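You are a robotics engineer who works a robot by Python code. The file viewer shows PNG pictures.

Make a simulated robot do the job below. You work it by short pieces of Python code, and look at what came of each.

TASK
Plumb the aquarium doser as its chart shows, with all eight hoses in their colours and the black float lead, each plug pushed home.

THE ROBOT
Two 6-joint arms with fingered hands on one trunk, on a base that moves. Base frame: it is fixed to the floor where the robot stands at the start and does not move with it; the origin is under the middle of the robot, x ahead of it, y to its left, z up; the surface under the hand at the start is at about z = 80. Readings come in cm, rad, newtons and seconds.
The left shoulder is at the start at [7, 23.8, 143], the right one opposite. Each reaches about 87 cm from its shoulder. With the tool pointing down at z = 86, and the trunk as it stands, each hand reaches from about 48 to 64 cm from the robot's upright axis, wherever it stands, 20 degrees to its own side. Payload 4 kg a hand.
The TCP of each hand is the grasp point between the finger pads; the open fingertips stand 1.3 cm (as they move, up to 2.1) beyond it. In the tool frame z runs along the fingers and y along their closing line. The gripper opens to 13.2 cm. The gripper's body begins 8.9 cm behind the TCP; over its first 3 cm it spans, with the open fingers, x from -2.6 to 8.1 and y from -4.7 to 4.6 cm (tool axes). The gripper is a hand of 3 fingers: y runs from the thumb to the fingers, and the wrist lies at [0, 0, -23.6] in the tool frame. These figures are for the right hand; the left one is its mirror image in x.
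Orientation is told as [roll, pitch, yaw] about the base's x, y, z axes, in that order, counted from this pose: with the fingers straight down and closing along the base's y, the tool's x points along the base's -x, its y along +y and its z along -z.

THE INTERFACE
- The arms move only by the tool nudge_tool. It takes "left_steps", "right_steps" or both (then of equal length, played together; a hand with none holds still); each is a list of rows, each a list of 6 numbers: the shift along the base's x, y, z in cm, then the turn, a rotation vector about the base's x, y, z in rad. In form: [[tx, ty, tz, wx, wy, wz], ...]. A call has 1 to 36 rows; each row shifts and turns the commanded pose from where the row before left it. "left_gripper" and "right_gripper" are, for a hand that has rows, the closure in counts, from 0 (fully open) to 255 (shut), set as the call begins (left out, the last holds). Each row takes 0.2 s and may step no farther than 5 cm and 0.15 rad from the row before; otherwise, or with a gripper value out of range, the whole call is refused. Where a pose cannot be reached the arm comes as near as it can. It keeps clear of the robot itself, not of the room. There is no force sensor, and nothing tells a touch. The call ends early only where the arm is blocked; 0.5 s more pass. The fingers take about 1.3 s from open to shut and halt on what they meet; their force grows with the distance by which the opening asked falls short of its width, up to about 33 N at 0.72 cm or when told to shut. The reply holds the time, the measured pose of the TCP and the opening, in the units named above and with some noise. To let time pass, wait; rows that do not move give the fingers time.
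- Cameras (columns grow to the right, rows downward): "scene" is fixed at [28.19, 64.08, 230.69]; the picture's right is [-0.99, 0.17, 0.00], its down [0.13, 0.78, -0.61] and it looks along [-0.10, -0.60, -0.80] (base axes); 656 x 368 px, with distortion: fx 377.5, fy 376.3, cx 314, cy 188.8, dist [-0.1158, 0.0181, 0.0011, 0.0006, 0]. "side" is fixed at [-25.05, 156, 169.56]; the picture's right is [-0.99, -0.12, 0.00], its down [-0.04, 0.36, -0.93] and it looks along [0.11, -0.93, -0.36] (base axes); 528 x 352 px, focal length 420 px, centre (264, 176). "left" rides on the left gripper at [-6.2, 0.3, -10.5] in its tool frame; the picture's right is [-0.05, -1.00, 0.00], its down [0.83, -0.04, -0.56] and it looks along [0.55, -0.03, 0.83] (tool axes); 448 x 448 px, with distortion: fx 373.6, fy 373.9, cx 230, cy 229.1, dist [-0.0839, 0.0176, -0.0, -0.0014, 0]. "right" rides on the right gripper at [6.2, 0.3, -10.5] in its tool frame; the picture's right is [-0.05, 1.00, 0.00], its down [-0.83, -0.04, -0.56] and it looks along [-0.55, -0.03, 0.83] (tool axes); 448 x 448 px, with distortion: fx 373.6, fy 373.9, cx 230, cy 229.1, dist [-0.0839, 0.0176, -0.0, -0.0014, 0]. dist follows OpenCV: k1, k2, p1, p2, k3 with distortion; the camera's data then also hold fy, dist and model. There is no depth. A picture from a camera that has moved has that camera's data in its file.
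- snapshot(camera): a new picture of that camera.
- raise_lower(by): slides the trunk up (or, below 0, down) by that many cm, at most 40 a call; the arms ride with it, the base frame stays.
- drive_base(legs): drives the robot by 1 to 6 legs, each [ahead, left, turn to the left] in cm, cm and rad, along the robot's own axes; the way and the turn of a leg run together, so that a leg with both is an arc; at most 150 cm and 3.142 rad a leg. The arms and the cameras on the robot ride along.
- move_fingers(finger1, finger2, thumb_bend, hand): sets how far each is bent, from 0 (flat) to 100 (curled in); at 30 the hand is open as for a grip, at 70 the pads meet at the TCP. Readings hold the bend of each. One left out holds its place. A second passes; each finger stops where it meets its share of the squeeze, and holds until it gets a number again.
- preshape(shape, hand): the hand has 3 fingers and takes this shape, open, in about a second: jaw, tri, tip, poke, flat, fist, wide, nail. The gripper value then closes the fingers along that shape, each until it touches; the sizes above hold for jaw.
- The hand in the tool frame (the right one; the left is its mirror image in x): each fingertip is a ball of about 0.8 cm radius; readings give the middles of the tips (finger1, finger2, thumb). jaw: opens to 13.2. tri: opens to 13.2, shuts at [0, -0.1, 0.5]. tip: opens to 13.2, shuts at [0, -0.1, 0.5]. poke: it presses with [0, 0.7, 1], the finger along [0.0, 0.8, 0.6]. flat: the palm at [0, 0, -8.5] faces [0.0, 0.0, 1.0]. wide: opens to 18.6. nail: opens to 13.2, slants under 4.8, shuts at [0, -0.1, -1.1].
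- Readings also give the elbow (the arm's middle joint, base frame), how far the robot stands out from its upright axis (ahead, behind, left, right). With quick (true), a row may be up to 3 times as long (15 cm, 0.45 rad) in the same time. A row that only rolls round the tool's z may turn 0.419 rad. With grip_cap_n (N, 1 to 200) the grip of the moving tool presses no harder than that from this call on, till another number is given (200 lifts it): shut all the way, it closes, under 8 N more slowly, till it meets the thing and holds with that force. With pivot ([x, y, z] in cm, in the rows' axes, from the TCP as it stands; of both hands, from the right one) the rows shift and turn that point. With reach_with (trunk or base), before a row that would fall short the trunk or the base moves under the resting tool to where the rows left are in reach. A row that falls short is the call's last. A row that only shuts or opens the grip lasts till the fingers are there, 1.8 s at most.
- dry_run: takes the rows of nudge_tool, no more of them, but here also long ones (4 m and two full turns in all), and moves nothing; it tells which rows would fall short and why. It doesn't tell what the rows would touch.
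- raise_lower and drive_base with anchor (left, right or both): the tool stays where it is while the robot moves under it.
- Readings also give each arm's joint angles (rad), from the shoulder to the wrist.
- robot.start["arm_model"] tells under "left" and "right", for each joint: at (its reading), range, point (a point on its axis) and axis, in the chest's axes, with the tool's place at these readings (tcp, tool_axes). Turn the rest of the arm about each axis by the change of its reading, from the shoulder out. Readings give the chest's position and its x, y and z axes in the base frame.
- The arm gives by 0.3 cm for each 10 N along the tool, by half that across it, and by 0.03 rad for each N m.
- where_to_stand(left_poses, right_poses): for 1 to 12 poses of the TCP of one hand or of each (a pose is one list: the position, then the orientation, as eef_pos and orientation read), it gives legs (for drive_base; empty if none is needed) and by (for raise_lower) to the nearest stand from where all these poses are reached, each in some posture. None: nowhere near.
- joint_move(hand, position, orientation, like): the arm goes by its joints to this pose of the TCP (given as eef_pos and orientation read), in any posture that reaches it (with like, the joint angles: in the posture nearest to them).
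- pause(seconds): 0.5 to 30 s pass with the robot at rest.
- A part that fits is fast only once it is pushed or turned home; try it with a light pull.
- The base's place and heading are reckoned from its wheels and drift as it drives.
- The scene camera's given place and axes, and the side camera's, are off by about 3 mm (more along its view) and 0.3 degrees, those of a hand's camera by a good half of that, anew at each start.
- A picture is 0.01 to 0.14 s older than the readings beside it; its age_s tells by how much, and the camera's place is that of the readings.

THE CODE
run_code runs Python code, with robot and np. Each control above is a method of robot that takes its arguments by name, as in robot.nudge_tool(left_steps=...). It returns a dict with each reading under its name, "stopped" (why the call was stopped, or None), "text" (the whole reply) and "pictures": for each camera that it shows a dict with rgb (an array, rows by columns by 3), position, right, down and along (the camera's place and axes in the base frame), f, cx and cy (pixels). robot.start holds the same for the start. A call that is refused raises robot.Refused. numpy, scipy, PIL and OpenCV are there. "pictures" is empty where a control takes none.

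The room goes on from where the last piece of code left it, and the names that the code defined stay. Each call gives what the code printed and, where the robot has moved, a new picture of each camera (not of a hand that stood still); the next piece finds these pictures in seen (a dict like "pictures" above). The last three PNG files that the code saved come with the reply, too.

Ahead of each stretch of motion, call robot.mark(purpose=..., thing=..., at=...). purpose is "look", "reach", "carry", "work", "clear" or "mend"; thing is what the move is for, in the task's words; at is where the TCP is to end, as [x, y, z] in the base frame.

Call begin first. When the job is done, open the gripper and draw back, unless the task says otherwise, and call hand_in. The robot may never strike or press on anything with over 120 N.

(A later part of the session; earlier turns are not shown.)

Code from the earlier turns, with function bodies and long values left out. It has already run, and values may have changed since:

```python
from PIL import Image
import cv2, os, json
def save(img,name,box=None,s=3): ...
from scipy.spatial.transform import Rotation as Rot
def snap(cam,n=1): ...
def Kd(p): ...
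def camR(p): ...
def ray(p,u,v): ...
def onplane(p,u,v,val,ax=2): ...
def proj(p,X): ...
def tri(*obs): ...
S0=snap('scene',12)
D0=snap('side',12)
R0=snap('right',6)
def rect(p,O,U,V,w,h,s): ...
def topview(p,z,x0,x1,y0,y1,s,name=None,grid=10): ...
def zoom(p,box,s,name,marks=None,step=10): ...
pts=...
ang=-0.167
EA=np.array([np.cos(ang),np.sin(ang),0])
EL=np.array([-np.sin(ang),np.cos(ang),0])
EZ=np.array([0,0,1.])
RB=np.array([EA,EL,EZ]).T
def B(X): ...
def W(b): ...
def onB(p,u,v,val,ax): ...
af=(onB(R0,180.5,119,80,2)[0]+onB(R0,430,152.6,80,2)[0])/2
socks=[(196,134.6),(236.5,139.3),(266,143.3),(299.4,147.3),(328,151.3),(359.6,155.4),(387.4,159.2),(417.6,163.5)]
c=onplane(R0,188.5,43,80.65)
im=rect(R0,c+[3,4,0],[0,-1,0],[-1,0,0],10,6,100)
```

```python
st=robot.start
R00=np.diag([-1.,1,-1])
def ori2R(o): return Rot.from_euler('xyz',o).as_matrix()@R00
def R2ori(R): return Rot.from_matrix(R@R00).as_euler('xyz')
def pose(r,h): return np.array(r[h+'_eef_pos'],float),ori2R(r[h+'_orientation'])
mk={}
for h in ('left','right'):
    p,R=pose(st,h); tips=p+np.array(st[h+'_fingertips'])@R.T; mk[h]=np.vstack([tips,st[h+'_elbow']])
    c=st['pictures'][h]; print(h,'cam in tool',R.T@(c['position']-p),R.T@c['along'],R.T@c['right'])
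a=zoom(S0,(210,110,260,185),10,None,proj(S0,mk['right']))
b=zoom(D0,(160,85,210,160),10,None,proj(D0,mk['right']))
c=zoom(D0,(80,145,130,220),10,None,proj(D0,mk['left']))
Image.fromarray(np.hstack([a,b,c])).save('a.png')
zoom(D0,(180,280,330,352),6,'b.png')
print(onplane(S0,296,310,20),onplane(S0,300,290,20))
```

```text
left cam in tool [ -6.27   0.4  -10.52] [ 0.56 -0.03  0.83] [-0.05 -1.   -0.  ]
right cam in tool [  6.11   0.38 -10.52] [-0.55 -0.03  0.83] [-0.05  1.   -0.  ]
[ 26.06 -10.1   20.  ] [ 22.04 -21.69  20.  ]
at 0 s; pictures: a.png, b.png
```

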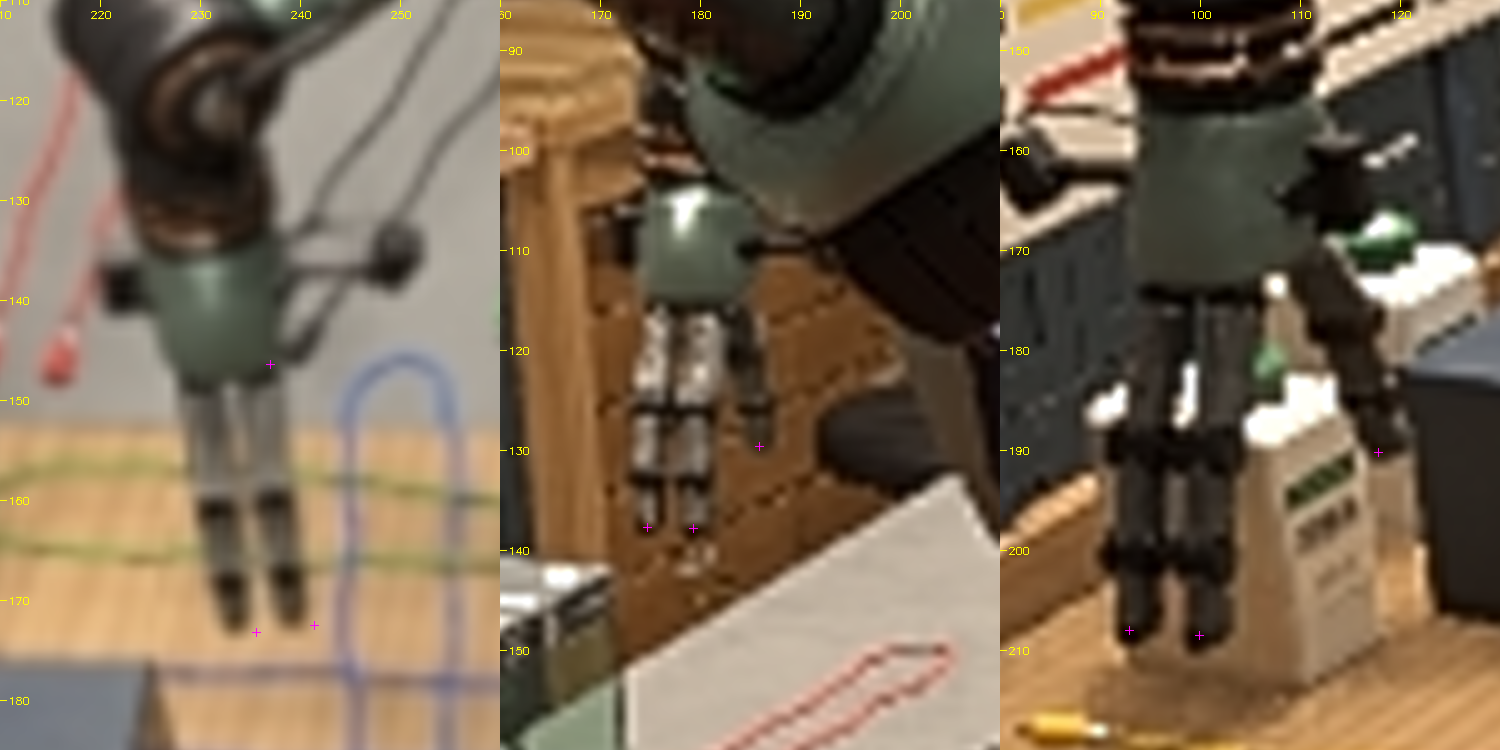

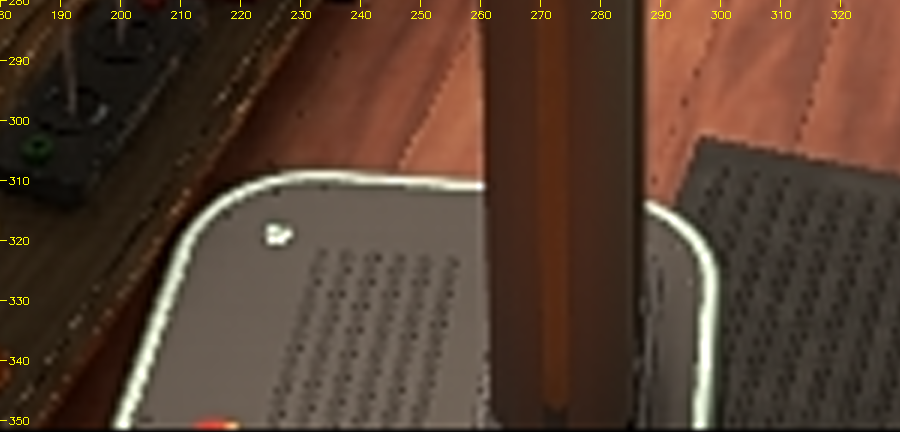

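```python
from scipy.optimize import least_squares
# scene camera correction
known=[(W([57.85,-43.11,93.04]),(225.2,176.5)),(onplane(R0,160,269.5,93.04),(201,176)),(onplane(R0,188.5,43,80.65),(246,191.7)),
 (mk['right'][0],(238.8,171.3)),(mk['right'][1],(233.2,172))]
S0raw=dict(S0)
def adj(p,w):
    q=dict(p);R=Rot.from_rotvec(w[:3]).as_matrix()
    for k in('right','down','along'): q[k]=R@np.array(p[k])
    q['position']=np.array(p['position'])+w[3:]
    return q
f=lambda w:np.r_[np.concatenate([proj(adj(S0raw,w),X)-uv for X,uv in known])/0.6,w[:3]/0.005,w[3:]/0.3]
SW=least_squares(f,np.zeros(6)).x;print(SW*100,f(SW))
S0=adj(S0raw,SW)
def benchview(p,z,a0,a1,l0,l1,s,name=None,grid=10,marks=None):
    im=rect(p,W([a1,l1,z]),-EL,-EA,l1-l0,a1-a0,s).copy()
    if grid:
        for x in np.arange(np.ceil(a0/grid)*grid,a1,grid):
            v=int((a1-x)*s); cv2.putText(im,'%g'%x,(2,v+4),0,0.4,(255,255,255),1)
            for y in np.arange(np.ceil(l0/grid)*grid,l1,grid):
                cv2.drawMarker(im,(int((l1-y)*s),v),(0,255,255),cv2.MARKER_CROSS,5,1)
        for y in np.arange(np.ceil(l0/grid)*grid,l1,grid):
            u=int((l1-y)*s); cv2.putText(im,'%g'%y,(u-10,12),0,0.4,(255,255,255),1)
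    if marks is not None:
        for m in np.atleast_2d(marks): cv2.drawMarker(im,(int((l1-m[1])*s),int((a1-m[0])*s)),(255,0,255),cv2.MARKER_CROSS,9,1)
    if name: Image.fromarray(im).save(name)
    return im
benchview(S0,80.4,30,98,-120,30,10,'a.png')
AM=st['arm_model']
JI=[0,1,3,4,5,6]
def fk(h,q,full=False):
    m=AM[h];R=np.eye(3);t=np.zeros(3);P=[]
    for i in range(7):
        pt=np.array(m['point'][i]);P.append(R@pt+t)
        if i==2: continue
        ax=np.array(m['axis'][i]);ax=ax/np.linalg.norm(ax)
        Ri=Rot.from_rotvec(ax*(q[i]-m['at'][i])).as_matrix()
        t=t+R@(pt-Ri@pt);R=R@Ri
    p=R@np.array(m['tcp'])+t;Rt=R@np.array(m['tool_axes']).T
    return (p,Rt,P) if full else (p,Rt)
for h in('left','right'):
    for q in ([0,0,0,0.1,0,0,0],[0,0.5,0,1.57,0,0,0]):
        p,R,P=fk(h,q,True);print(h,q,p,'elbow',P[3],'wrist',P[5],'x',R[:,0],'z',R[:,2])
```

```text
[  0.59   0.46  -0.23 -12.01   2.27   7.18] [-0.14 -0.1  -0.85  0.56  1.28  2.26  0.25 -1.22 -0.13 -1.17  1.18  0.92 -0.46 -0.4   0.08  0.24]
left [0, 0, 0, 0.1, 0, 0, 0] [ 11.53  23.8  -87.25] elbow [  7.98  23.81 -32.11] wrist [  8.74  23.8  -63.79] x [-0.  1. -0.] z [ 0.12 -0.   -0.99]
left [0, 0.5, 0, 1.57, 0, 0, 0] [ 63.13  40.63 -29.83] elbow [  7.91  39.18 -28.19] wrist [ 39.5   40.62 -30.25] x [-0.01  0.88  0.48] z [1.   0.   0.02]
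right [0, 0, 0, 0.1, 0, 0, 0] [ 11.5  -23.75 -87.26] elbow [  7.97 -23.73 -32.1 ] wrist [  8.7  -23.74 -63.78] x [ 0.  1. -0.] z [ 0.12 -0.   -0.99]
right [0, 0.5, 0, 1.57, 0, 0, 0] [ 63.13 -40.55 -29.83] elbow [  7.9  -39.1  -28.16] wrist [ 39.5  -40.55 -30.26] x [ 0.01  0.88 -0.48] z [ 1.   -0.    0.02]
at 0 s; pictures: a.png
```

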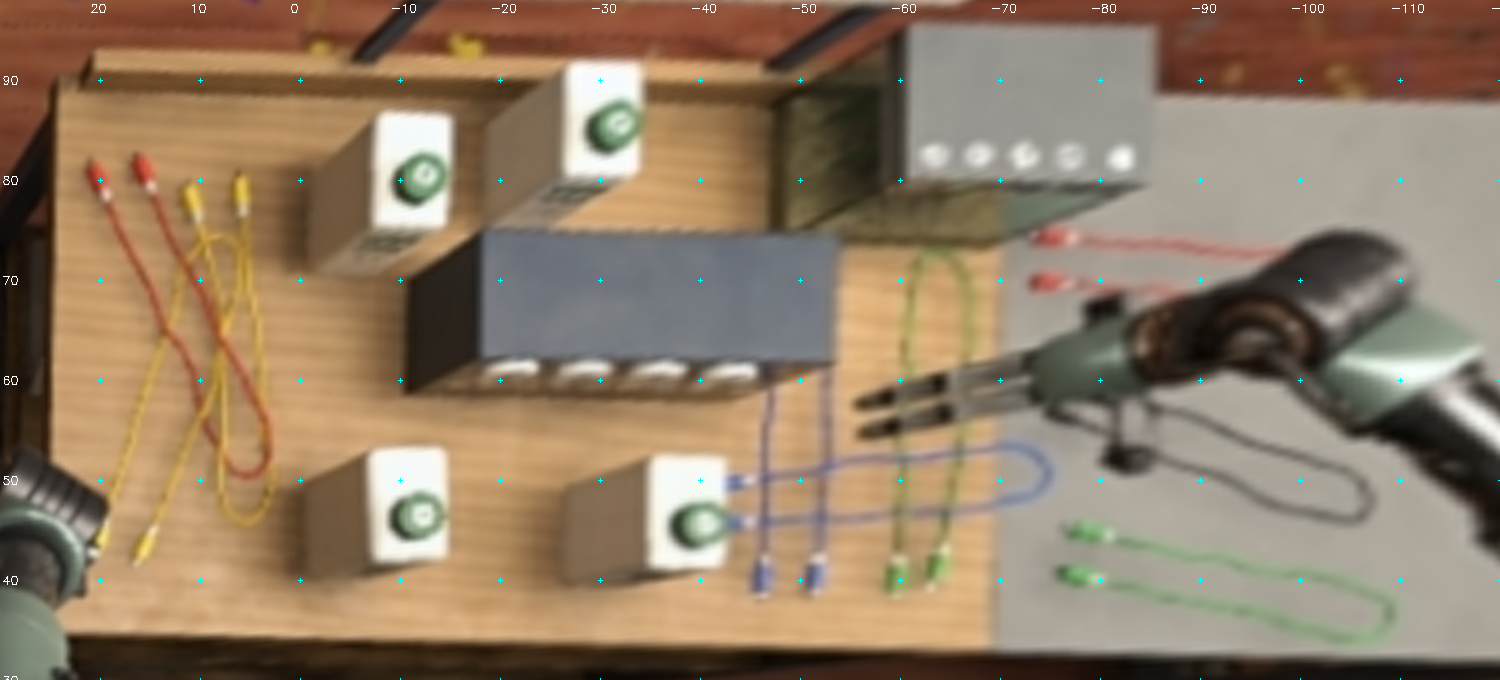

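```python
ang=-0.178
EA=np.array([np.cos(ang),np.sin(ang),0]);EL=np.array([-np.sin(ang),np.cos(ang),0]);RB=np.array([EA,EL,EZ]).T
def Ry(a): return Rot.from_rotvec([0,a,0]).as_matrix()
def Rz(a): return Rot.from_rotvec([0,0,a]).as_matrix()
def unit(v): v=np.array(v,float);return v/np.linalg.norm(v)
def toolR(h,d,n,th):
    d=unit(d);n=np.array(n,float);n=unit(n-d*(n@d))
    z=-n*np.cos(th)+d*np.sin(th);c=-(d*np.cos(th)+n*np.sin(th));x=c if h=='right' else -c
    return np.array([x,np.cross(z,x),z]).T
def fkJ(h,q):
    m=AM[h];R=np.eye(3);t=np.zeros(3);P=[];A=[]
    for i in JI:
        pt=np.array(m['point'][i]);ax=unit(m['axis'][i]);P.append(R@pt+t);A.append(R@ax)
        a=q[i]-m['at'][i];K=np.array([[0,-ax[2],ax[1]],[ax[2],0,-ax[0]],[-ax[1],ax[0],0]])
        Ri=np.eye(3)+np.sin(a)*K+(1-np.cos(a))*K@K
        t=t+R@(pt-Ri@pt);R=R@Ri
    p=R@np.array(m['tcp'])+t;Rt=R@np.array(m['tool_axes']).T
    A=np.array(A);P=np.array(P)
    return p,Rt,np.vstack([np.cross(A,p-P).T,A.T*20]),P
def ik(h,p,R,q0,lim=True,it=60):
    q=np.array(q0,float);rg=np.array(AM[h]['range'])
    for _ in range(it):
        pp,Rt,J,P=fkJ(h,q)
        e=np.r_[p-pp,20*Rot.from_matrix(R@Rt.T).as_rotvec()]
        if np.linalg.norm(e)<0.02: break
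        dq=J.T@np.linalg.solve(J@J.T+0.5*np.eye(6),e);m=np.abs(dq).max()
        if m>0.4:dq*=0.4/m
        q[JI]+=dq
        if lim:q=np.clip(q,rg[:,0],rg[:,1])
    return q,np.linalg.norm(e)
def margin(h,q):
    rg=np.array(AM[h]['range']);return np.minimum(q-rg[:,0],rg[:,1]-q)[JI].min()
def chestT(stand):
    a0,l0,H=stand; Rc=Ry(0.036); return np.array([a0,l0,0])+Rc@np.array([0,0,H]),Rc
def allik(h,pb,Rb,stand):
    c,Rc=chestT(stand);p=Rc.T@(np.array(pb)-c);R=Rc.T@Rb
    out=[]
    for q4,q5 in((-1.5,1),(1.5,1),(1.5,-1),(-1.5,-1)):
      for q01 in((0,1.2),(1.0,0.4)):
        q,e=ik(h,p,R,[q01[0],q01[1],0,1.6,q4,q5,0],lim=False,it=40)
        q=(q+np.pi)%(2*np.pi)-np.pi
        if e<0.1 and not any(np.abs(q-o).max()<0.05 for o in out): out.append(q)
    return sorted([(round(margin(h,q),2),q) for q in out],key=lambda t:-t[0])
th=np.radians(12)
def dirv(deg): return np.array([np.cos(np.radians(deg)),np.sin(np.radians(deg)),0])
T=[('left','red1',[80,18,81],dirv(25),EZ),('left','yel1',[78,6,81],dirv(0),EZ),('left','yel2',[44,16,81],dirv(155),EZ),
('left','in1',[56,-12,84],dirv(0),EZ),('left','out3',[56,-29,84],dirv(0),EZ),('left','out4',[56,-36,84],dirv(0),EZ),
('right','in1',[56,-12,84],dirv(0),EZ),('right','in3',[56,-26,84],dirv(0),EZ),('right','float',[56,-40,84],dirv(0),EZ),
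('right','blue1',[48,-43,81],dirv(90),EZ),('right','blue2',[41,-46,81],dirv(180),EZ),('right','green1',[42,-62,81],dirv(180),EZ),('right','red2',[73,-75,81],dirv(90),EZ),('right','green2',[42,-78,81],dirv(85),EZ)]
for nm,pb in(('capFL',[43.5,-4,98]),('capBL',[75,-4,98]),('capBR',[78,-21,98]),('capFR',[43,-30,98]),('A',[76,-49,98]),('B',[76,-53,98]),('F',[76,-67,98])):
    for h in('left','right'):
        if (h=='left' and nm in('F',)) or (h=='right' and nm in('capFL',)):continue
        for az in ((180,135,90) if h=='left' else (180,225,270)):
            T.append((h,nm+' n%d'%az,pb,-EZ,dirv(az)))
import time;t0=time.time()
for stand in([-4,-28,130],):
    print(stand)
    for h,nm,pb,d,n in T:
        s=allik(h,pb,toolR(h,d,n,th),stand);print(h,nm,[(m,np.round(q[JI],1).tolist()) for m,q in s if m>-0.25])
print(time.time()-t0)
```

```text
[-4, -28, 130]
left red1 []
left yel1 []
left yel2 [(np.float64(0.14), [0.3, 0.4, 1.3, 0.3, -1.9, 1.0]), (np.float64(0.03), [0.3, 0.4, 1.3, -2.8, 1.9, -2.1]), (np.float64(-0.22), [-1.4, 2.7, 1.3, -0.4, 0.6, -2.0])]
left in1 [(np.float64(0.2), [0.4, -0.2, 1.4, -0.2, -1.6, -1.5]), (np.float64(-0.08), [0.4, -0.2, 1.4, 2.9, 1.6, 1.6])]
left out3 [(np.float64(-0.14), [0.5, -0.5, 1.1, 2.6, 1.5, 1.8]), (np.float64(-0.14), [0.5, -0.5, 1.1, -0.5, -1.5, -1.3])]
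left out4 [(np.float64(-0.22), [0.6, -0.6, 0.9, 2.6, 1.4, 2.0]), (np.float64(-0.22), [0.6, -0.6, 0.9, -0.6, -1.4, -1.2])]
right in1 []
right in3 [(np.float64(-0.15), [0.5, -0.6, 1.1, 2.6, 1.5, 1.8]), (np.float64(-0.15), [0.5, -0.6, 1.1, -0.5, -1.5, -1.3])]
right float [(np.float64(0.11), [0.4, -0.3, 1.4, -0.3, -1.6, -1.5]), (np.float64(0.01), [0.4, -0.3, 1.4, 2.9, 1.6, 1.6])]
right blue1 [(np.float64(-0.09), [0.3, -0.1, 1.5, 0.1, -1.8, -3.1]), (np.float64(-0.17), [0.3, -0.1, 1.5, -3.0, 1.8, 0.1])]
right blue2 [(np.float64(-0.02), [0.2, -0.2, 1.6, -0.2, -2.0, 1.6]), (np.float64(-0.11), [0.2, -0.2, 1.6, 3.0, 2.0, -1.6])]
right green1 [(np.float64(0.02), [0.3, 0.3, 1.5, 0.3, -2.0, 1.6]), (np.float64(0.0), [0.3, 0.3, 1.5, -2.9, 2.0, -1.6])]
right red2 []
right green2 [(np.float64(0.47), [0.2, 0.8, 1.3, -2.1, 1.5, -0.1]), (np.float64(-0.02), [0.2, 0.8, 1.3, 1.0, -1.5, 3.0]), (np.float64(-0.19), [-1.3, 2.3, 1.3, 0.0, 0.6, -0.7])]
left capFL n180 [(np.float64(0.19), [-0.6, 0.0, 2.3, -0.0, -0.3, 1.6])]
left capFL n135 [(np.float64(0.47), [-0.5, 0.9, 2.0, 2.3, -0.4, -0.1]), (np.float64(-0.07), [-0.5, 0.9, 2.0, -0.8, 0.4, 3.1]), (np.float64(-0.07), [-1.2, 2.2, 2.0, 1.6, 1.1, 1.3])]
left capFL n90 [(np.float64(0.34), [0.2, 0.6, 1.4, 2.0, -1.7, 0.0]), (np.float64(-0.13), [0.2, 0.6, 1.4, -1.2, 1.7, -3.1]), (np.float64(-0.21), [-1.4, 2.5, 1.4, 0.9, 1.5, 1.9])]
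left capBL n180 [(np.float64(0.41), [0.4, 0.0, 1.3, 0.0, -0.4, 1.6])]
left capBL n135 [(np.float64(0.63), [0.8, 0.3, 0.7, 1.6, -1.0, -0.0]), (np.float64(-0.13), [0.8, 0.3, 0.7, -1.5, 1.0, 3.1])]
left capBL n90 []
right capBL n180 []
right capBL n225 []
right capBL n270 []
left capBR n180 [(np.float64(0.07), [0.6, -0.3, 1.0, 2.2, 0.3, -0.9]), (np.float64(0.07), [0.6, -0.3, 1.0, -1.0, -0.3, 2.3])]
left capBR n135 [(np.float64(0.39), [0.9, -0.0, 0.6, 1.4, -0.8, 0.0]), (np.float64(-0.13), [0.9, -0.0, 0.6, -1.7, 0.8, -3.1])]
left capBR n90 []
right capBR n180 []
right capBR n225 []
right capBR n270 []
left capFR n180 []
left capFR n135 [(np.float64(-0.17), [-0.4, -0.6, 2.1, -2.3, 1.1, -3.0]), (np.float64(-0.17), [-0.4, -0.6, 2.1, 0.8, -1.1, 0.2])]
left capFR n90 [(np.float64(0.31), [0.1, -0.1, 1.7, 1.3, -1.6, 0.2]), (np.float64(0.1), [0.1, -0.1, 1.7, -1.9, 1.6, -2.9])]
right capFR n180 []
right capFR n225 [(np.float64(0.07), [-0.4, -0.3, 2.2, -2.2, 1.0, -2.8]), (np.float64(0.07), [-0.4, -0.3, 2.2, 0.9, -1.0, 0.3])]
right capFR n270 [(np.float64(0.39), [0.1, 0.0, 1.7, 1.4, -1.6, 0.2]), (np.float64(0.1), [0.1, 0.0, 1.7, -1.7, 1.6, -2.9])]
left A n180 []
left A n135 []
left A n90 []
right A n180 [(np.float64(0.34), [0.5, -0.1, 1.3, -0.1, -0.3, 1.6]), (np.float64(-0.17), [0.5, -0.1, 1.3, 3.0, 0.3, -1.5])]
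right A n225 [(np.float64(0.61), [0.8, 0.2, 0.6, 1.6, -1.0, -0.0]), (np.float64(-0.13), [0.8, 0.2, 0.6, -1.6, 1.0, 3.1])]
right A n270 []
left B n180 []
left B n135 []
left B n90 []
right B n180 [(np.float64(0.43), [0.4, 0.0, 1.3, 0.1, -0.3, 1.5]), (np.float64(-0.23), [0.4, 0.0, 1.3, -3.1, 0.3, -1.6])]
right B n225 [(np.float64(0.43), [0.9, 0.3, 0.5, 1.6, -1.0, -0.1]), (np.float64(-0.02), [0.9, 0.3, 0.5, -1.5, 1.0, 3.0])]
right B n270 []
right F n180 [(np.float64(0.72), [0.5, 0.3, 1.1, 0.7, -0.3, 1.1]), (np.float64(0.47), [0.5, 0.3, 1.1, -2.4, 0.3, -2.0])]
right F n225 []
right F n270 []
6.096384763717651
at 0 s; pictures: none, as the robot has not moved
```

```python
def chestT(stand):
    a0,l0,H=stand[:3];yaw=stand[3] if len(stand)>3 else 0
    Rc=Rz(yaw)@Ry(0.036); return np.array([a0,l0,0])+Rc@np.array([0,0,H]),Rc
def pik(h,pb,Rb,stand,q0=None):
    c,Rc=chestT(stand);p=Rc.T@(np.array(pb)-c);R=Rc.T@Rb
    if q0 is None:
        q0=np.array([0.3,0.1,0,1.3,0,-1.2,0.]);_,Rt=fk(h,q0)
        x=Rt.T@R[:,0];q0[6]=np.arctan2(x[1],x[0])*np.sign(np.array(AM[h]['axis'][6])@np.array(AM[h]['tool_axes'][2]))
    q,e=ik(h,p,R,q0,lim=False,it=30)
    return q,e
def score(h,pb,Rb,stand):
    q,e=pik(h,pb,Rb,stand);q=(q+np.pi)%(2*np.pi)-np.pi
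    if e>0.1: return -1,q
    return min(margin(h,q),q[3]-0.3),q
TT=[('black',[57,-75,81],dirv(70),EZ),('float',[56,-40,84],dirv(0),EZ),('F',[76,-66,98],-EZ,dirv(180)),('red2',[73,-75,81],dirv(90),EZ),('out4',[56,-35.5,84],dirv(0),EZ),('D',[76,-61,98],-EZ,dirv(180))]
for a0 in(2,8):
  for l0 in(-24,-30,-36):
    for H in(125,135,145):
        print(a0,l0,H,[(nm,round(float(score('right',pb,toolR('right',d,n,th),[a0,l0,H])[0]),2)) for nm,pb,d,n in TT])
# base footprint and bench legs
L0=robot.start['pictures']['left']
for z in (20,25,30): print(z,[onplane(L0,*uv,z) for uv in((345,112),(420,170),(270,190),(340,255))])
for z in (20,25,30): print(z,[onplane(D0,*uv,z) for uv in((205,335),(245,309),(298,335))])
```

```text
2 -24 125 [('black', -0.11), ('float', 0.12), ('F', 0.91), ('red2', -1.0), ('out4', -0.02), ('D', 0.79)]
2 -24 135 [('black', 0.02), ('float', 0.18), ('F', 0.81), ('red2', -1.0), ('out4', 0.06), ('D', 0.72)]
2 -24 145 [('black', -1.0), ('float', 0.23), ('F', 0.36), ('red2', -1.0), ('out4', 0.13), ('D', 0.57)]
2 -30 125 [('black', 0.04), ('float', -0.07), ('F', 0.77), ('red2', -1.0), ('out4', -0.2), ('D', 0.62)]
2 -30 135 [('black', -0.11), ('float', 0.02), ('F', 0.69), ('red2', -1.0), ('out4', -0.08), ('D', 0.58)]
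2 -30 145 [('black', -1.0), ('float', 0.1), ('F', 0.59), ('red2', -1.0), ('out4', 0.02), ('D', 0.54)]
2 -36 125 [('black', 0.16), ('float', -0.23), ('F', 0.59), ('red2', -1.0), ('out4', -0.33), ('D', 0.44)]
2 -36 135 [('black', 0.01), ('float', -0.11), ('F', 0.56), ('red2', -1.0), ('out4', -0.19), ('D', 0.43)]
2 -36 145 [('black', -0.08), ('float', -0.0), ('F', 0.52), ('red2', -1.0), ('out4', -0.07), ('D', 0.43)]
8 -24 125 [('black', 0.03), ('float', 0.03), ('F', 0.78), ('red2', -1.0), ('out4', -0.17), ('D', 0.71)]
8 -24 135 [('black', -0.12), ('float', 0.12), ('F', 0.9), ('red2', -1.0), ('out4', -0.03), ('D', 0.78)]
8 -24 145 [('black', -0.05), ('float', 0.19), ('F', 0.36), ('red2', -1.0), ('out4', 0.08), ('D', 0.44)]
8 -30 125 [('black', 0.18), ('float', -0.23), ('F', 0.69), ('red2', -1.0), ('out4', -0.39), ('D', 0.65)]
8 -30 135 [('black', -0.0), ('float', -0.08), ('F', 0.76), ('red2', -1.0), ('out4', -0.2), ('D', 0.62)]
8 -30 145 [('black', -0.05), ('float', 0.05), ('F', 0.44), ('red2', -1.0), ('out4', -0.05), ('D', 0.44)]
8 -36 125 [('black', 0.28), ('float', -0.44), ('F', 0.64), ('red2', 0.16), ('out4', -0.57), ('D', 0.45)]
8 -36 135 [('black', 0.11), ('float', -0.24), ('F', 0.59), ('red2', -1.0), ('out4', -0.33), ('D', 0.44)]
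8 -36 145 [('black', -0.08), ('float', -0.08), ('F', 0.46), ('red2', -1.0), ('out4', -0.15), ('D', 0.43)]
20 [array([22.65,  3.04, 20.  ]), array([  6.84, -23.67,  20.  ]), array([-2.37, 21.41, 20.  ]), array([-25.9 ,  -5.39,  20.  ])]
25 [array([23.89,  4.63, 25.  ]), array([  8.85, -20.78,  25.  ]), array([ 0.09, 22.12, 25.  ]), array([-22.3 ,  -3.38,  25.  ])]
30 [array([25.13,  6.23, 30.  ]), array([ 10.86, -17.89,  30.  ]), array([ 2.55, 22.82, 30.  ]), array([-18.7 ,  -1.38,  30.  ])]
20 [array([24.51, -5.79, 20.  ]), array([  7.95, -27.73,  20.  ]), array([-21.54, -11.45,  20.  ])]
25 [array([22.86, -0.38, 25.  ]), array([  6.84, -21.59,  25.  ]), array([-21.65,  -5.86,  25.  ])]
30 [array([21.2 ,  5.03, 30.  ]), array([  5.74, -15.45,  30.  ]), array([-21.77,  -0.26,  30.  ])]
at 0 s; pictures: none, as the robot has not moved
```

```python
Z={}
for h in('left','right'):
    p,Rt,J,P=fkJ(h,np.zeros(7));Rf=Ry(0.018)
    A=(J[3:].T/20)@Rf.T;Pp=(P-P[1])@Rf.T
    print(h,'axes',np.round(A,3).tolist(),'\npts',np.round(Pp,2).tolist(),'tcp',Rf@(p-P[1]),'\nRt',np.round(Rf@Rt,3).tolist())
```

```text
left axes [[0.0, -1.0, 0.0], [1.0, 0.0, 0.0], [0.0, -1.0, 0.0], [-0.0, 0.0, 1.0], [0.0, -1.0, 0.0], [-0.0, 0.0, 1.0]] 
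pts [[0.0, -6.98, 0.0], [0.0, 0.0, 0.0], [3.0, -0.01, -32.05], [0.01, -0.01, -42.15], [0.02, -0.02, -63.6], [0.02, -0.02, -69.1]] tcp [  0.03  -0.02 -87.24] 
Rt [[-0.0, 1.0, 0.0], [1.0, -0.0, -0.0], [-0.0, 0.0, -1.0]]
right axes [[0.0, -1.0, 0.0], [-1.0, -0.0, -0.0], [-0.0, -1.0, 0.0], [0.0, -0.0, -1.0], [-0.0, -1.0, 0.0], [0.0, -0.0, -1.0]] 
pts [[-0.0, 6.98, -0.0], [0.0, 0.0, 0.0], [2.99, -0.02, -32.06], [-0.01, -0.02, -42.16], [-0.02, -0.03, -63.61], [-0.01, -0.03, -69.12]] tcp [ -0.    -0.04 -87.25] 
Rt [[0.0, 1.0, 0.0], [1.0, -0.0, -0.0], [-0.0, 0.0, -1.0]]
at 0 s; pictures: none, as the robot has not moved
```

```python
RG=np.array(AM['left']['range'])[JI]
RT0=np.array([[0,1,0],[1,0,0],[0,0,-1.]])
def vrot(ax,a):
    a=np.asarray(a,float);c,s=np.cos(a),np.sin(a);R=np.zeros(a.shape+(3,3));i,j,k=ax,(ax+1)%3,(ax+2)%3
    R[...,i,i]=1;R[...,j,j]=c;R[...,k,k]=c;R[...,j,k]=-s;R[...,k,j]=s;return R
L1=np.hypot(3,32.05);L2=np.hypot(3,31.55);AO=np.arctan2(3,32.05)+np.arctan2(3,31.55)
def wrap(a): return (a+np.pi)%(2*np.pi)-np.pi
def shoulder(h,stand):
    s=1 if h=='left' else -1;stand=np.asarray(stand,float)
    Rc=vrot(2,stand[...,3])@Ry(0.018)
    v=np.stack([np.full(stand.shape[:-1],7.),np.full(stand.shape[:-1],23.77*s),stand[...,2]+0.1],-1)
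    S=np.einsum('...ij,...j->...i',Rc,v);S[...,:2]+=stand[...,:2];return S,Rc
def aik(h,p,R,stand,wb=-1,eb=0):
    # bench-frame pose -> six joints, margin, elbow, wrist ; wb: sign of wrist pitch ; eb=1: elbow-up
    s=1 if h=='left' else -1;S,Rc=shoulder(h,stand)
    p=np.asarray(p,float);wr=p-23.64*R[...,:,2]
    w=np.einsum('...ji,...j->...i',Rc,wr-S);D=np.linalg.norm(w,axis=-1)
    cq=(D*D-L1*L1-L2*L2)/(2*L1*L2);q3=np.arccos(np.clip(cq,-1,1))+AO
    vx=3-3*np.cos(q3)+31.55*np.sin(q3);vz=-32.05-3*np.sin(q3)-31.55*np.cos(q3)
    sq=s*w[...,1]/(-vz);q1=np.arcsin(np.clip(sq,-1,1))
    if eb:q1=np.pi-q1
    q0=wrap(np.arctan2(w[...,0],-w[...,2])-np.arctan2(vx,-vz*np.cos(q1)))
    R01=vrot(1,-q0)@vrot(0,s*q1);R3=Rc@R01@vrot(1,-q3)
    M=np.swapaxes(R3,-1,-2)@R@RT0.T
    b=np.arccos(np.clip(M[...,2,2],-1,1))*(-wb)
    sg=np.sign(b)+(b==0)
    a=np.arctan2(sg*M[...,1,2],sg*M[...,0,2]);c=np.arctan2(sg*M[...,2,1],-sg*M[...,2,0])
    q=np.stack(np.broadcast_arrays(q0,q1,q3,s*a,-b,s*c),-1)
    lo=RG[:,0].copy();lo[2]=0.35
    m=np.minimum(q-lo,RG[:,1]-q).min(-1)
    m=np.where((cq>1)|(np.abs(sq)>1),-1,m)
    el=S+np.einsum('...ij,j->...i',Rc@R01,np.array([3,0,-32.05]))
    return q,m,el,wr
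def getstand(r):
    x,y,hd=r['robot x, y, heading'];b=B([x,y,0]);return np.array([b[0],b[1],r['chest position'][2]-0.07,hd-ang])
def bpose(r,h):
    p,R=pose(r,h);return B(p),RB.T@R
for h,eb in(('left',1),('right',1)):
    print(aik(h,*bpose(st,h),getstand(st),1,eb)[:2],st[h+'_joint angles'])
print(getstand(st))
g=np.meshgrid(np.arange(-6,9,2.),np.arange(-90,40,3.),np.arange(112,150,4.),np.arange(-0.6,0.61,0.15),indexing='ij')
ST=np.stack([x.ravel() for x in g],-1)
front=lambda y:(23-9)*(np.abs(np.cos(y))+np.abs(np.sin(y)))+9
ST=ST[ST[:,0]+front(ST[:,3])<31.5];print(len(ST))
def best(h,targets,wb,n=5,cost=None,eb=0):
    m=np.full(len(ST),9.)
    for pb,R in targets: m=np.minimum(m,aik(h,pb,R,ST,wb,eb)[1])
    sc=m if cost is None else np.minimum(m,0.25)-cost(ST)
    i=np.argsort(-sc)[:n];return [(ST[k].round(2).tolist(),round(float(m[k]),2)) for k in i]
def TG(h,pb,d,n,t=None): return (np.array(pb,float),toolR(h,d,n,th if t is None else t))
J={nm:(pb,d,n) for nm,pb,d,n in TT}
for wb in(-1,1):
    for names in(('black','float'),('black','float','F'),('red2','out4','D'),('black','float','F','red2','out4','D')):
        print(wb,names,best('right',[TG('right',*J[k]) for k in names],wb,3))
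```

```text
(array([-0.55,  2.32,  2.18, -1.34,  0.68, -0.84]), array(0.25)) [-0.557, 2.349, 0.0, 2.173, -1.311, 0.654, -0.85]
(array([-0.23,  1.64,  2.  , -1.63,  1.31,  2.02]), array(0.51)) [-0.269, 1.7, 0.0, 1.995, -1.59, 1.248, 2.019]
[  0.27  -0.08 143.     0.18]
23760
-1 ('black', 'float') [([-6.0, -48.0, 136.0, 0.6], 0.45), ([-2.0, -45.0, 136.0, 0.6], 0.43), ([-4.0, -48.0, 136.0, 0.6], 0.42)]
-1 ('black', 'float', 'F') [([2.0, -45.0, 144.0, 0.6], 0.33), ([2.0, -42.0, 140.0, 0.6], 0.33), ([0.0, -42.0, 136.0, 0.6], 0.33)]
-1 ('red2', 'out4', 'D') [([2.0, -39.0, 132.0, 0.6], 0.17), ([-2.0, -42.0, 124.0, 0.45], 0.1), ([-6.0, -63.0, 116.0, 0.6], 0.09)]
-1 ('black', 'float', 'F', 'red2', 'out4', 'D') [([-6.0, -63.0, 116.0, 0.6], 0.09), ([-6.0, -66.0, 120.0, 0.6], 0.08), ([0.0, -45.0, 132.0, 0.45], 0.08)]
1 ('black', 'float') [([-2.0, -21.0, 124.0, 0.45], 0.44), ([2.0, -18.0, 128.0, 0.45], 0.42), ([-6.0, -27.0, 128.0, 0.6], 0.42)]
1 ('black', 'float', 'F') [([-6.0, -27.0, 132.0, 0.6], 0.31), ([0.0, -21.0, 132.0, 0.45], 0.29), ([-4.0, -24.0, 128.0, 0.45], 0.25)]
1 ('red2', 'out4', 'D') [([0.0, -51.0, 124.0, 0.6], 0.12), ([-2.0, -60.0, 136.0, 0.6], 0.11), ([2.0, -48.0, 124.0, 0.6], 0.11)]
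1 ('black', 'float', 'F', 'red2', 'out4', 'D') [([-2.0, -63.0, 136.0, 0.6], 0.09), ([0.0, -60.0, 140.0, 0.6], 0.09), ([2.0, -57.0, 140.0, 0.6], 0.09)]
at 0 s; pictures: none, as the robot has not moved
```

```python
ps=[robot.snapshot(camera='right')['pictures']['right'] for i in range(6)]
for p in ps: print(np.round(p['position'],3).tolist(),np.round(p['along'],4).tolist())
print(np.round(st['pictures']['right']['position'],3).tolist())
a=benchview(S0,80.5,30,85,-115,-35,14);b=benchview(D0,80.5,30,85,-115,-35,14)
Image.fromarray(np.vstack([a,b])).save('a.png')
for uv in((197.5,163.8),(202.5,165.3),(176.3,163.3),(182.5,164),(221.7,165.5)): print(onB(D0,*uv,80.65,2))
```

```text
[36.07, -45.19, 123.1] [0.5654, -0.0355, -0.8241]
[36.07, -45.19, 123.1] [0.5654, -0.0355, -0.8241]
[36.07, -45.19, 123.1] [0.5654, -0.0355, -0.8241]
[36.07, -45.19, 123.1] [0.5654, -0.0355, -0.8241]
[36.07, -45.19, 123.1] [0.5654, -0.0355, -0.8241]
[36.07, -45.19, 123.1] [0.5654, -0.0355, -0.8241]
[36.07, -45.19, 123.1]
[ 62.34 -78.29  80.65]
[ 58.11 -76.65  80.65]
[ 75.65 -75.17  80.65]
[ 71.25 -75.13  80.65]
[ 46.44 -79.87  80.65]
at 0 s; pictures: a.png
```

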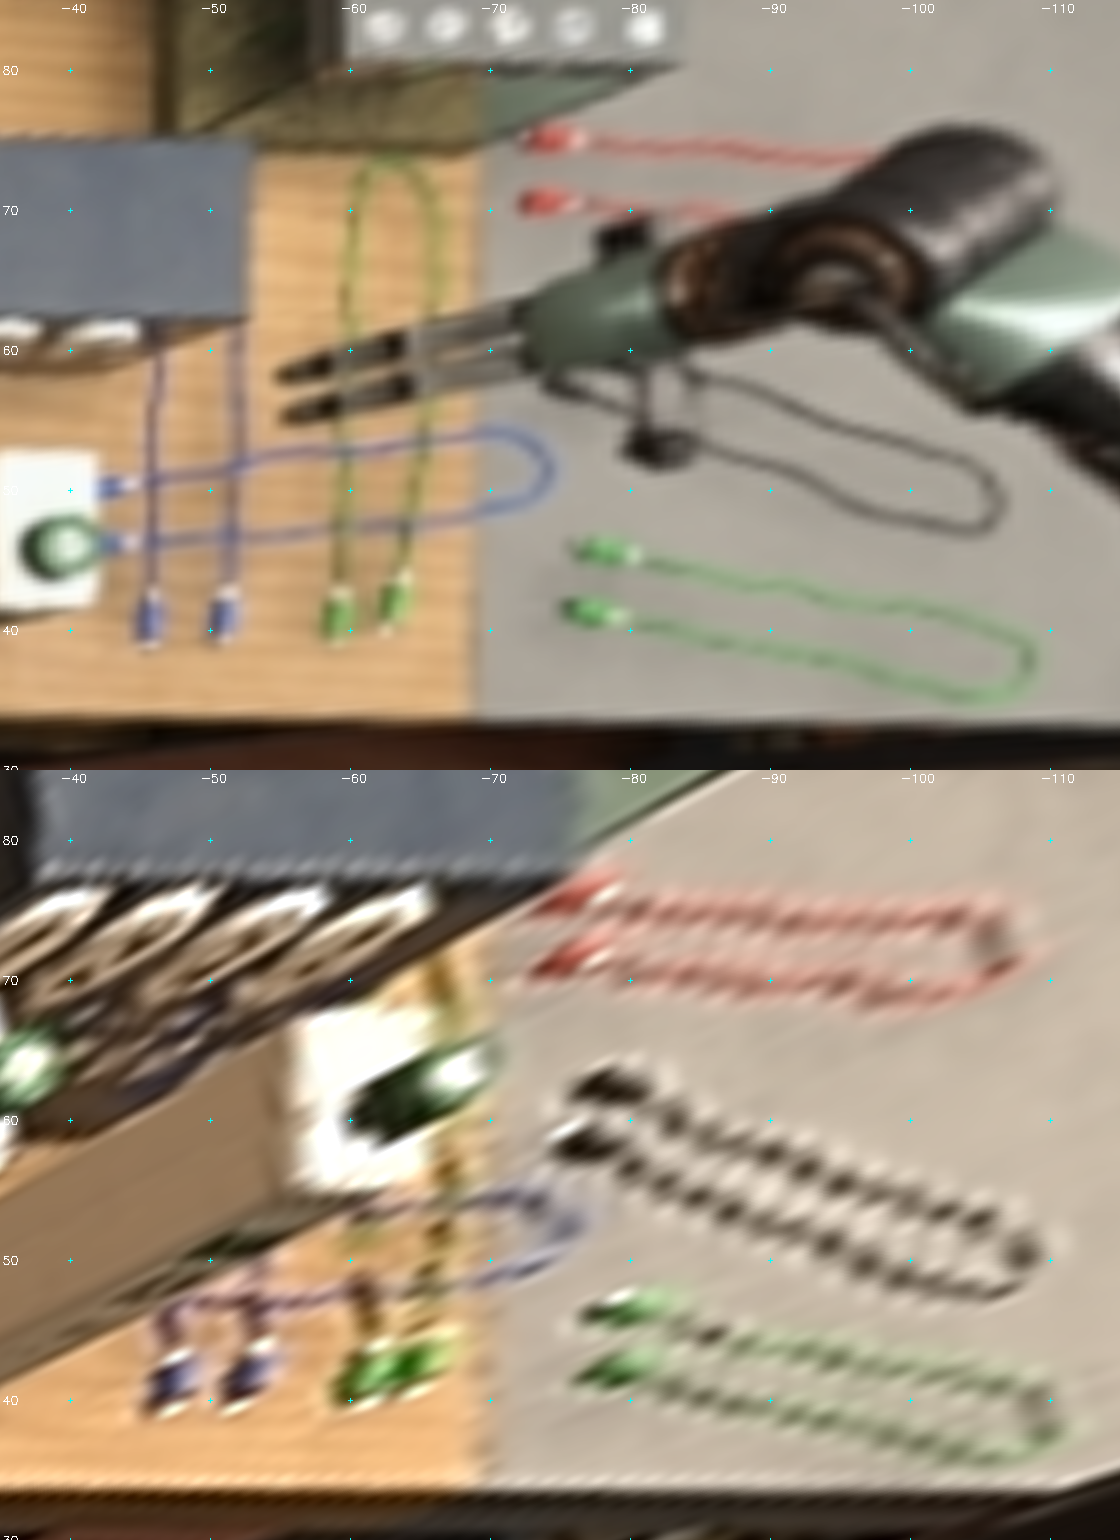

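```python
from scipy.spatial.transform import Slerp
from scipy.interpolate import PchipInterpolator
class G: pass
G.r=st;G.cmd={h:bpose(st,h) for h in('left','right')};G.log=[]
def upd(r,sync=False):
    G.r=r
    if r.get('stopped'): print('STOPPED',r['stopped'])
    if sync or r.get('stopped'):
        for h in('left','right'): G.cmd[h]=bpose(r,h)
    return r
def rv(R): return Rot.from_matrix(R).as_rotvec()
def ex(w): return Rot.from_rotvec(w).as_matrix()
def plan(h,wps,v=3.5,w=0.13,start=None,ease=True):
    p0,Rr=start or G.cmd[h]
    P=[np.array(p0,float)];Rs=[Rr]
    for p,R in wps: P.append(np.array(p,float));Rs.append(Rs[-1] if R is None else R)
    c=[0]
    for i in range(1,len(P)):
        dR=rv(Rs[i-1].T@Rs[i])
        c.append(c[-1]+max(np.linalg.norm(P[i]-P[i-1])/v,np.linalg.norm(dR)/w,0.3))
    c=np.array(c);fp=PchipInterpolator(c,np.array(P)) if len(P)>2 else (lambda t:P[0]+np.outer(t/c[-1],P[1]-P[0]))
    sl=Slerp(c,Rot.from_matrix(np.array(Rs)))
    n=max(1,int(np.ceil(c[-1])))
    if ease and n>=3: n+=1
    while True:
        wt=np.ones(n)
        if ease and n>=4: wt[0]=0.55;wt[-1]=0.45
        t=np.clip(np.cumsum(wt)/wt.sum()*c[-1],0,c[-1]);Ps=fp(t);RR=sl(t).as_matrix()
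        dp=np.linalg.norm(np.diff(np.vstack([P[0],Ps]),axis=0),axis=1)
        dr=[np.linalg.norm(rv(b@a.T)) for a,b in zip([Rs[0]]+list(RR[:-1]),RR)]
        if dp.max()<4.9 and max(dr)<0.148:break
        n+=1
    return Ps,RR
def curq(h): return np.array(G.r[h+'_joint angles'])[JI]
def track(h,Ps,RR,stand=None,q0=None):
    stand=getstand(G.r) if stand is None else np.array(stand,float);q=curq(h) if q0 is None else q0;out=[]
    sol=[aik(h,Ps,RR,stand,wb,eb) for wb in(-1,1) for eb in(0,1)]
    lo=RG[:,0].copy();lo[2]=0.35
    for i in range(len(Ps)):
        k=np.argmin([np.abs(wrap(s[0][i]-q)).sum() for s in sol]);s=sol[k]
        qn=q+wrap(s[0][i]-q);m=np.minimum(qn-lo,RG[:,1]-qn).min() if s[1][i]>-1 else -1
        out.append((qn,m,np.abs(qn-q).max(),s[2][i],s[3][i]));q=qn
    return out
def summ(o): return 'rows %d minmargin %.2f@%d maxstep %.2f endq %s elbowz %.0f'%(len(o),min(x[1] for x in o),np.argmin([x[1] for x in o]),max(x[2] for x in o),np.round(o[-1][0],2),min(x[3][2] for x in o))
def torows(h,Ps,RR):
    p,R=G.cmd[h];rows=[]
    for a,b in zip(Ps,RR):
        rows.append([float(x) for x in np.r_[W(a-p),W(rv(b@R.T))]]);p,R=a,b
    return rows
def run(h,Ps,RR,grip=None,cap=None,check=True,hold=0):
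    if check:
        o=track(h,Ps,RR)
        if min(x[1] for x in o)<0.03 or max(x[2] for x in o)>0.6: raise Exception('path: '+summ(o))
    rows=torows(h,Ps,RR)+[[0.]*6]*hold
    nch=int(np.ceil(len(rows)/36));sz=int(np.ceil(len(rows)/nch))
    for i in range(0,len(rows),sz):
        kw={h+'_steps':rows[i:i+sz]}
        if grip is not None and i==0: kw[h+'_gripper']=int(grip)
        if cap is not None and i==0: kw['grip_cap_n']=cap
        r=robot.nudge_tool(**kw);k=min(i+sz,len(Ps))-1;G.cmd[h]=(Ps[k].copy(),RR[k].copy());upd(r)
        if r.get('stopped'): print(r['text']);break
    return r
def go(h,wps,grip=None,cap=None,v=3.5,w=0.13,check=True,hold=0,q=False):
    Ps,RR=plan(h,wps,v,w);r=run(h,Ps,RR,grip,cap,check,hold)
    if not q: status(h)
    return r
def status(h):
    r=G.r;p,R=bpose(r,h);c,Rc=G.cmd[h]
    print('t=%.1f'%r['t'],h,p,'err',p-c,np.round(rv(R@Rc.T),3).tolist(),'w',r[h+'_gripper_width'],'q',curq(h),'tips',r[h+'_fingertips'])
def mark(purpose,thing,pb): robot.mark(purpose=purpose,thing=thing,at=[round(float(x),1) for x in W(pb)])
def legto(s0,s1):
    d=Rz(-s0[3])[:2,:2]@(np.array(s1[:2])-s0[:2]);t=s1[3]-s0[3]
    if abs(t)>1e-6:
        V=np.array([[np.sin(t),np.cos(t)-1],[1-np.cos(t),np.sin(t)]])/t;d=np.linalg.solve(V,d)
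    return [float(d[0]),float(d[1]),float(t)]
def ride(h,s0,s1,pr=None):
    p,R=pr or G.cmd[h];Rr=Rz(s1[3]-s0[3])
    return Rr@(p-[s0[0],s0[1],0])+[s1[0],s1[1],s1[2]-s0[2]],Rr@R
def gcount(wd): return int(round(255*(1-wd/13.2)))
s0=getstand(G.r)
cost=lambda S:0.002*np.hypot(S[:,0]-s0[0],S[:,1]-s0[1])+0.003*np.abs(S[:,2]-s0[2])+0.05*np.abs(S[:,3]-s0[3])
tg=[TG('right',[57.4,-76,81],dirv(68),EZ),TG('right',[61.5,-77.5,81],dirv(68),EZ),TG('right',[56,-40,84],dirv(0),EZ),TG('right',[51,-40,98],dirv(0),EZ)]
for az in(170,190,210,230):
    print(az,best('right',tg+[TG('right',[76,-66,98],-EZ,dirv(az)),TG('right',[76,-66,103],-EZ,dirv(az))],1,3,cost))
```

```text
170 [([-4.0, -33.0, 136.0, 0.6], 0.06), ([-2.0, -27.0, 132.0, 0.45], 0.05), ([2.0, -30.0, 140.0, 0.6], 0.03)]
190 [([-6.0, -54.0, 144.0, 0.45], 0.03), ([-4.0, -51.0, 144.0, 0.45], 0.02), ([-4.0, -42.0, 140.0, 0.3], -0.0)]
210 [([-4.0, -33.0, 136.0, 0.6], 0.06), ([-2.0, -27.0, 132.0, 0.45], 0.05), ([2.0, -30.0, 140.0, 0.6], 0.03)]
230 [([2.0, -27.0, 132.0, 0.45], 0.05), ([0.0, -33.0, 136.0, 0.6], 0.02), ([-2.0, -60.0, 148.0, 0.6], 0.05)]
at 0 s; pictures: none, as the robot has not moved
```

```python
for S_ in([0,-21,132,0.45],[2,-24,136,0.45],[4,-15,130,0.25]):
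    print(S_)
    for t in tg+[TG('right',[76,-66,z],-EZ,dirv(az)) for z in(98,103) for az in(160,180,200,220)]:
        print(t[0],[ (aik('right',*t,S_,wb)[0],round(float(aik('right',*t,S_,wb)[1]),2)) for wb in(1,-1)])
```

```text
[0, -21, 132, 0.45]
[ 57.4 -76.   81. ] [(array([-0.12,  1.13,  0.6 , -1.49,  1.17, -0.23]), 0.25), (array([-0.12,  1.13,  0.6 ,  1.65, -1.17,  2.91]), 0.09)]
[ 61.5 -77.5  81. ] [(array([ 0.38,  1.12,  0.19, -1.83,  1.31, -0.44]), -1.0), (array([ 0.38,  1.12,  0.19,  1.31, -1.31,  2.7 ]), -1.0)]
[ 56. -40.  84.] [(array([-0.22,  0.73,  1.95, -2.57,  1.45,  2.27]), 0.29), (array([-0.22,  0.73,  1.95,  0.57, -1.45, -0.87]), 0.55)]
[ 51. -40.  98.] [(array([-0.41,  1.57,  2.37, -2.1 ,  1.23,  2.94]), -1.0), (array([-0.41,  1.57,  2.37,  1.04, -1.23, -0.21]), -1.0)]
[ 76. -66.  98.] [(array([-0.48,  1.17,  1.54,  2.51,  0.77,  0.53]), 0.35), (array([-0.48,  1.17,  1.54, -0.63, -0.77, -2.61]), 0.39)]
[ 76. -66.  98.] [(array([-0.74,  1.37,  1.39,  1.9 ,  0.6 ,  1.31]), 0.41), (array([-0.74,  1.37,  1.39, -1.24, -0.6 , -1.83]), 0.41)]
[ 76. -66.  98.] [(array([-0.51,  1.23,  1.05,  0.6 ,  0.62,  2.33]), 0.64), (array([-0.51,  1.23,  1.05, -2.54, -0.62, -0.81]), 0.32)]
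[ 76. -66.  98.] [(array([ 0.36,  1.06,  0.19, -0.61,  1.37,  2.77]), -1.0), (array([ 0.36,  1.06,  0.19,  2.53, -1.37, -0.37]), -1.0)]
[ 76. -66. 103.] [(array([-0.78,  1.57,  1.67,  2.72,  0.98,  0.83]), -1.0), (array([-0.78,  1.57,  1.67, -0.43, -0.98, -2.32]), -1.0)]
[ 76. -66. 103.] [(array([-0.89,  1.57,  1.53,  2.18,  0.76,  1.23]), -1.0), (array([-0.89,  1.57,  1.53, -0.96, -0.76, -1.91]), -1.0)]
[ 76. -66. 103.] [(array([-0.95,  1.57,  1.21,  1.34,  0.78,  2.01]), -1.0), (array([-0.95,  1.57,  1.21, -1.8 , -0.78, -1.14]), -1.0)]
[ 76. -66. 103.] [(array([ 0.02,  1.16,  0.55, -0.32,  1.18,  2.85]), 0.15), (array([ 0.02,  1.16,  0.55,  2.82, -1.18, -0.29]), 0.04)]
[2, -24, 136, 0.45]
[ 57.4 -76.   81. ] [(array([-0.26,  1.09,  0.76, -1.45,  1.04, -0.14]), 0.41), (array([-0.26,  1.09,  0.76,  1.69, -1.04,  3.  ]), 0.0)]
[ 61.5 -77.5  81. ] [(array([ 0.34,  1.  ,  0.19, -1.83,  1.19, -0.43]), -1.0), (array([ 0.34,  1.  ,  0.19,  1.31, -1.19,  2.71]), -1.0)]
[ 56. -40.  84.] [(array([-0.22,  0.51,  1.9 , -2.77,  1.45,  2.18]), 0.09), (array([-0.22,  0.51,  1.9 ,  0.37, -1.45, -0.96]), 0.55)]
[ 51. -40.  98.] [(array([-0.34,  1.04,  2.38, -2.38,  1.58,  2.69]), 0.14), (array([-0.34,  1.04,  2.38,  0.76, -1.58, -0.45]), 0.14)]
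[ 76. -66.  98.] [(array([-0.41,  0.96,  1.54,  2.38,  0.76,  0.43]), 0.48), (array([-0.41,  0.96,  1.54, -0.76, -0.76, -2.71]), 0.29)]
[ 76. -66.  98.] [(array([-0.59,  1.14,  1.42,  1.8 ,  0.52,  1.13]), 0.56), (array([-0.59,  1.14,  1.42, -1.34, -0.52, -2.01]), 0.56)]
[ 76. -66.  98.] [(array([-0.49,  1.12,  1.11,  0.59,  0.58,  2.21]), 0.66), (array([-0.49,  1.12,  1.11, -2.55, -0.58, -0.93]), 0.31)]
[ 76. -66.  98.] [(array([ 0.19,  0.97,  0.34, -0.48,  1.26,  2.69]), -0.01), (array([ 0.19,  0.97,  0.34,  2.66, -1.26, -0.45]), -0.01)]
[ 76. -66. 103.] [(array([-0.59,  1.24,  1.69,  2.57,  0.92,  0.55]), 0.29), (array([-0.59,  1.24,  1.69, -0.57, -0.92, -2.59]), 0.41)]
[ 76. -66. 103.] [(array([-0.98,  1.57,  1.57,  2.17,  0.86,  1.25]), -1.0), (array([-0.98,  1.57,  1.57, -0.97, -0.86, -1.89]), -1.0)]
[ 76. -66. 103.] [(array([-1.04,  1.57,  1.29,  1.45,  0.85,  1.88]), -1.0), (array([-1.04,  1.57,  1.29, -1.69, -0.85, -1.26]), -1.0)]
[ 76. -66. 103.] [(array([-0.22,  1.15,  0.76, -0.09,  1.04,  2.72]), 0.28), (array([-0.22,  1.15,  0.76,  3.05, -1.04, -0.42]), -0.19)]
[4, -15, 130, 0.25]
[ 57.4 -76.   81. ] [(array([ 0.38,  1.01,  0.43, -1.96,  1.34, -0.36]), 0.08), (array([ 0.38,  1.01,  0.43,  1.18, -1.34,  2.78]), 0.08)]
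[ 61.5 -77.5  81. ] [(array([ 0.66,  1.04,  0.19, -2.14,  1.38, -0.5 ]), -1.0), (array([ 0.66,  1.04,  0.19,  1.  , -1.38,  2.64]), -1.0)]
[ 56. -40.  84.] [(array([-0.12,  0.58,  1.99, -2.65,  1.59,  2.04]), 0.22), (array([-0.12,  0.58,  1.99,  0.5 , -1.59, -1.1 ]), 0.42)]
[ 51. -40.  98.] [(array([-0.25,  1.41,  2.39, -2.06,  1.4 ,  2.65]), 0.12), (array([-0.25,  1.41,  2.39,  1.08, -1.4 , -0.49]), 0.12)]
[ 76. -66.  98.] [(array([-0.23,  1.01,  1.54,  2.56,  0.56,  0.16]), 0.3), (array([-0.23,  1.01,  1.54, -0.58, -0.56, -2.98]), 0.02)]
[ 76. -66.  98.] [(array([-0.35,  1.17,  1.38,  1.47,  0.23,  1.36]), 0.8), (array([-0.35,  1.17,  1.38, -1.67, -0.23, -1.79]), 0.8)]
[ 76. -66.  98.] [(array([-0.11,  1.09,  1.  , -0.2 ,  0.62,  2.82]), 0.19), (array([-0.11,  1.09,  1.  ,  2.94, -0.62, -0.33]), -0.08)]
[ 76. -66.  98.] [(array([ 0.63,  1.  ,  0.19, -0.94,  1.45,  2.83]), -1.0), (array([ 0.63,  1.  ,  0.19,  2.21, -1.45, -0.32]), -1.0)]
[ 76. -66. 103.] [(array([-0.35,  1.24,  1.66,  2.7 ,  0.68,  0.28]), 0.16), (array([-0.35,  1.24,  1.66, -0.44, -0.68, -2.87]), 0.14)]
[ 76. -66. 103.] [(array([-0.7 ,  1.57,  1.5 ,  1.95,  0.52,  1.32]), -1.0), (array([-0.7 ,  1.57,  1.5 , -1.19, -0.52, -1.82]), -1.0)]
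[ 76. -66. 103.] [(array([-0.32,  1.3 ,  1.16,  0.19,  0.55,  2.68]), 0.32), (array([-0.32,  1.3 ,  1.16, -2.95, -0.55, -0.46]), -0.09)]
[ 76. -66. 103.] [(array([ 0.65,  1.01,  0.28, -0.96,  1.4 ,  2.92]), -0.07), (array([ 0.65,  1.01,  0.28,  2.18, -1.4 , -0.23]), -0.07)]
at 0 s; pictures: none, as the robot has not moved
```

```python
g=np.meshgrid(np.arange(-8,9,2.),np.arange(-90,46,3.),np.arange(113,150,3.),np.arange(0.3,1.01,0.1),indexing='ij')
ST=np.stack([x.ravel() for x in g],-1);ST=ST[ST[:,0]+front(ST[:,3])<30.5];print(len(ST))
LO=RG[:,0].copy();LO[2]=0.35
def pathscore(h,poses,S=None,wb=-1):
    S=ST if S is None else S
    idx=np.arange(len(S));M=np.full(len(S),9.);q=None
    for p,R in poses:
        qn,m,el,wr=aik(h,p,R,S[idx],wb)
        if q is not None:
            dq=wrap(qn-q);qn=q+dq;m=np.where(m>-1,np.minimum(qn-LO,RG[:,1]-qn).min(-1),-1);m=np.where(np.abs(dq).max(-1)>0.9,-1,m)
        m=np.minimum(m,np.abs(qn[:,4])-0.12);m=np.minimum(m,1.5-qn[:,1])
        M[idx]=np.minimum(M[idx],m);k=M[idx]>0;idx=idx[k];q=qn[k]
    return M
def bests(h,poses,s0=None,n=4,cap=0.25,S=None,wb=-1):
    S=ST if S is None else S
    M=pathscore(h,poses,S,wb);s0=getstand(G.r) if s0 is None else s0
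    sc=np.minimum(M,cap)-(0.002*np.hypot(S[:,0]-s0[0],S[:,1]-s0[1])+0.003*np.abs(S[:,2]-s0[2])+0.08*np.abs(S[:,3]-s0[3]))
    sc[M<=0]=-9
    return [(S[k].round(2).tolist(),round(float(M[k]),2)) for k in np.argsort(-sc)[:n]]
def dense(wps,v=6,w=0.25):
    Ps,RR=plan('right',wps[1:],start=wps[0],ease=False);return [wps[0]]+list(zip(Ps,RR))[1::2]+[(Ps[-1],RR[-1])]
H='right'
def TP(pb,deg,t=None): return TG(H,pb,dirv(deg),EZ,t)
def TV(pb,az,t=None): return TG(H,pb,-EZ,dirv(az),t)
p1=dense([TP([57,-78,100],68),TP([57.4,-76,81],68),TP([55,-68,87],55),TP([52,-42,86],0),TP([56,-40,84],0),TP([53,-46,88],5),TP([60,-76,88],68),TP([61.5,-77.5,81],68)])
print(bests(H,p1))
for az in(170,190,210,230):
    p2=dense([TP([61.5,-77.5,81],68),TP([61.5,-77.5,92],68),TV([73,-68,104],az),TV([76,-66,98],az)])
    print(az,bests(H,p1+p2))
```

```text
26910
[([-8.0, -54.0, 140.0, 0.5], 0.22), ([-6.0, -60.0, 146.0, 0.6], 0.24), ([-6.0, -54.0, 143.0, 0.5], 0.2), ([-8.0, -60.0, 143.0, 0.6], 0.21)]
170 [([-8.0, -90.0, 113.0, 0.3], -0.19), ([-8.0, -90.0, 113.0, 0.4], -0.27), ([-8.0, -90.0, 113.0, 0.5], -0.34), ([-8.0, -90.0, 113.0, 0.6], -0.39)]
190 [([-8.0, -90.0, 113.0, 0.3], -0.19), ([-8.0, -90.0, 113.0, 0.4], -0.27), ([-8.0, -90.0, 113.0, 0.5], -0.34), ([-8.0, -90.0, 113.0, 0.6], -0.39)]
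210 [([-8.0, -90.0, 113.0, 0.3], -0.19), ([-8.0, -90.0, 113.0, 0.4], -0.27), ([-8.0, -90.0, 113.0, 0.5], -0.34), ([-8.0, -90.0, 113.0, 0.6], -0.39)]
230 [([-8.0, -90.0, 113.0, 0.3], -0.19), ([-8.0, -90.0, 113.0, 0.4], -0.27), ([-8.0, -90.0, 113.0, 0.5], -0.34), ([-8.0, -90.0, 113.0, 0.6], -0.39)]
at 0 s; pictures: none, as the robot has not moved
```

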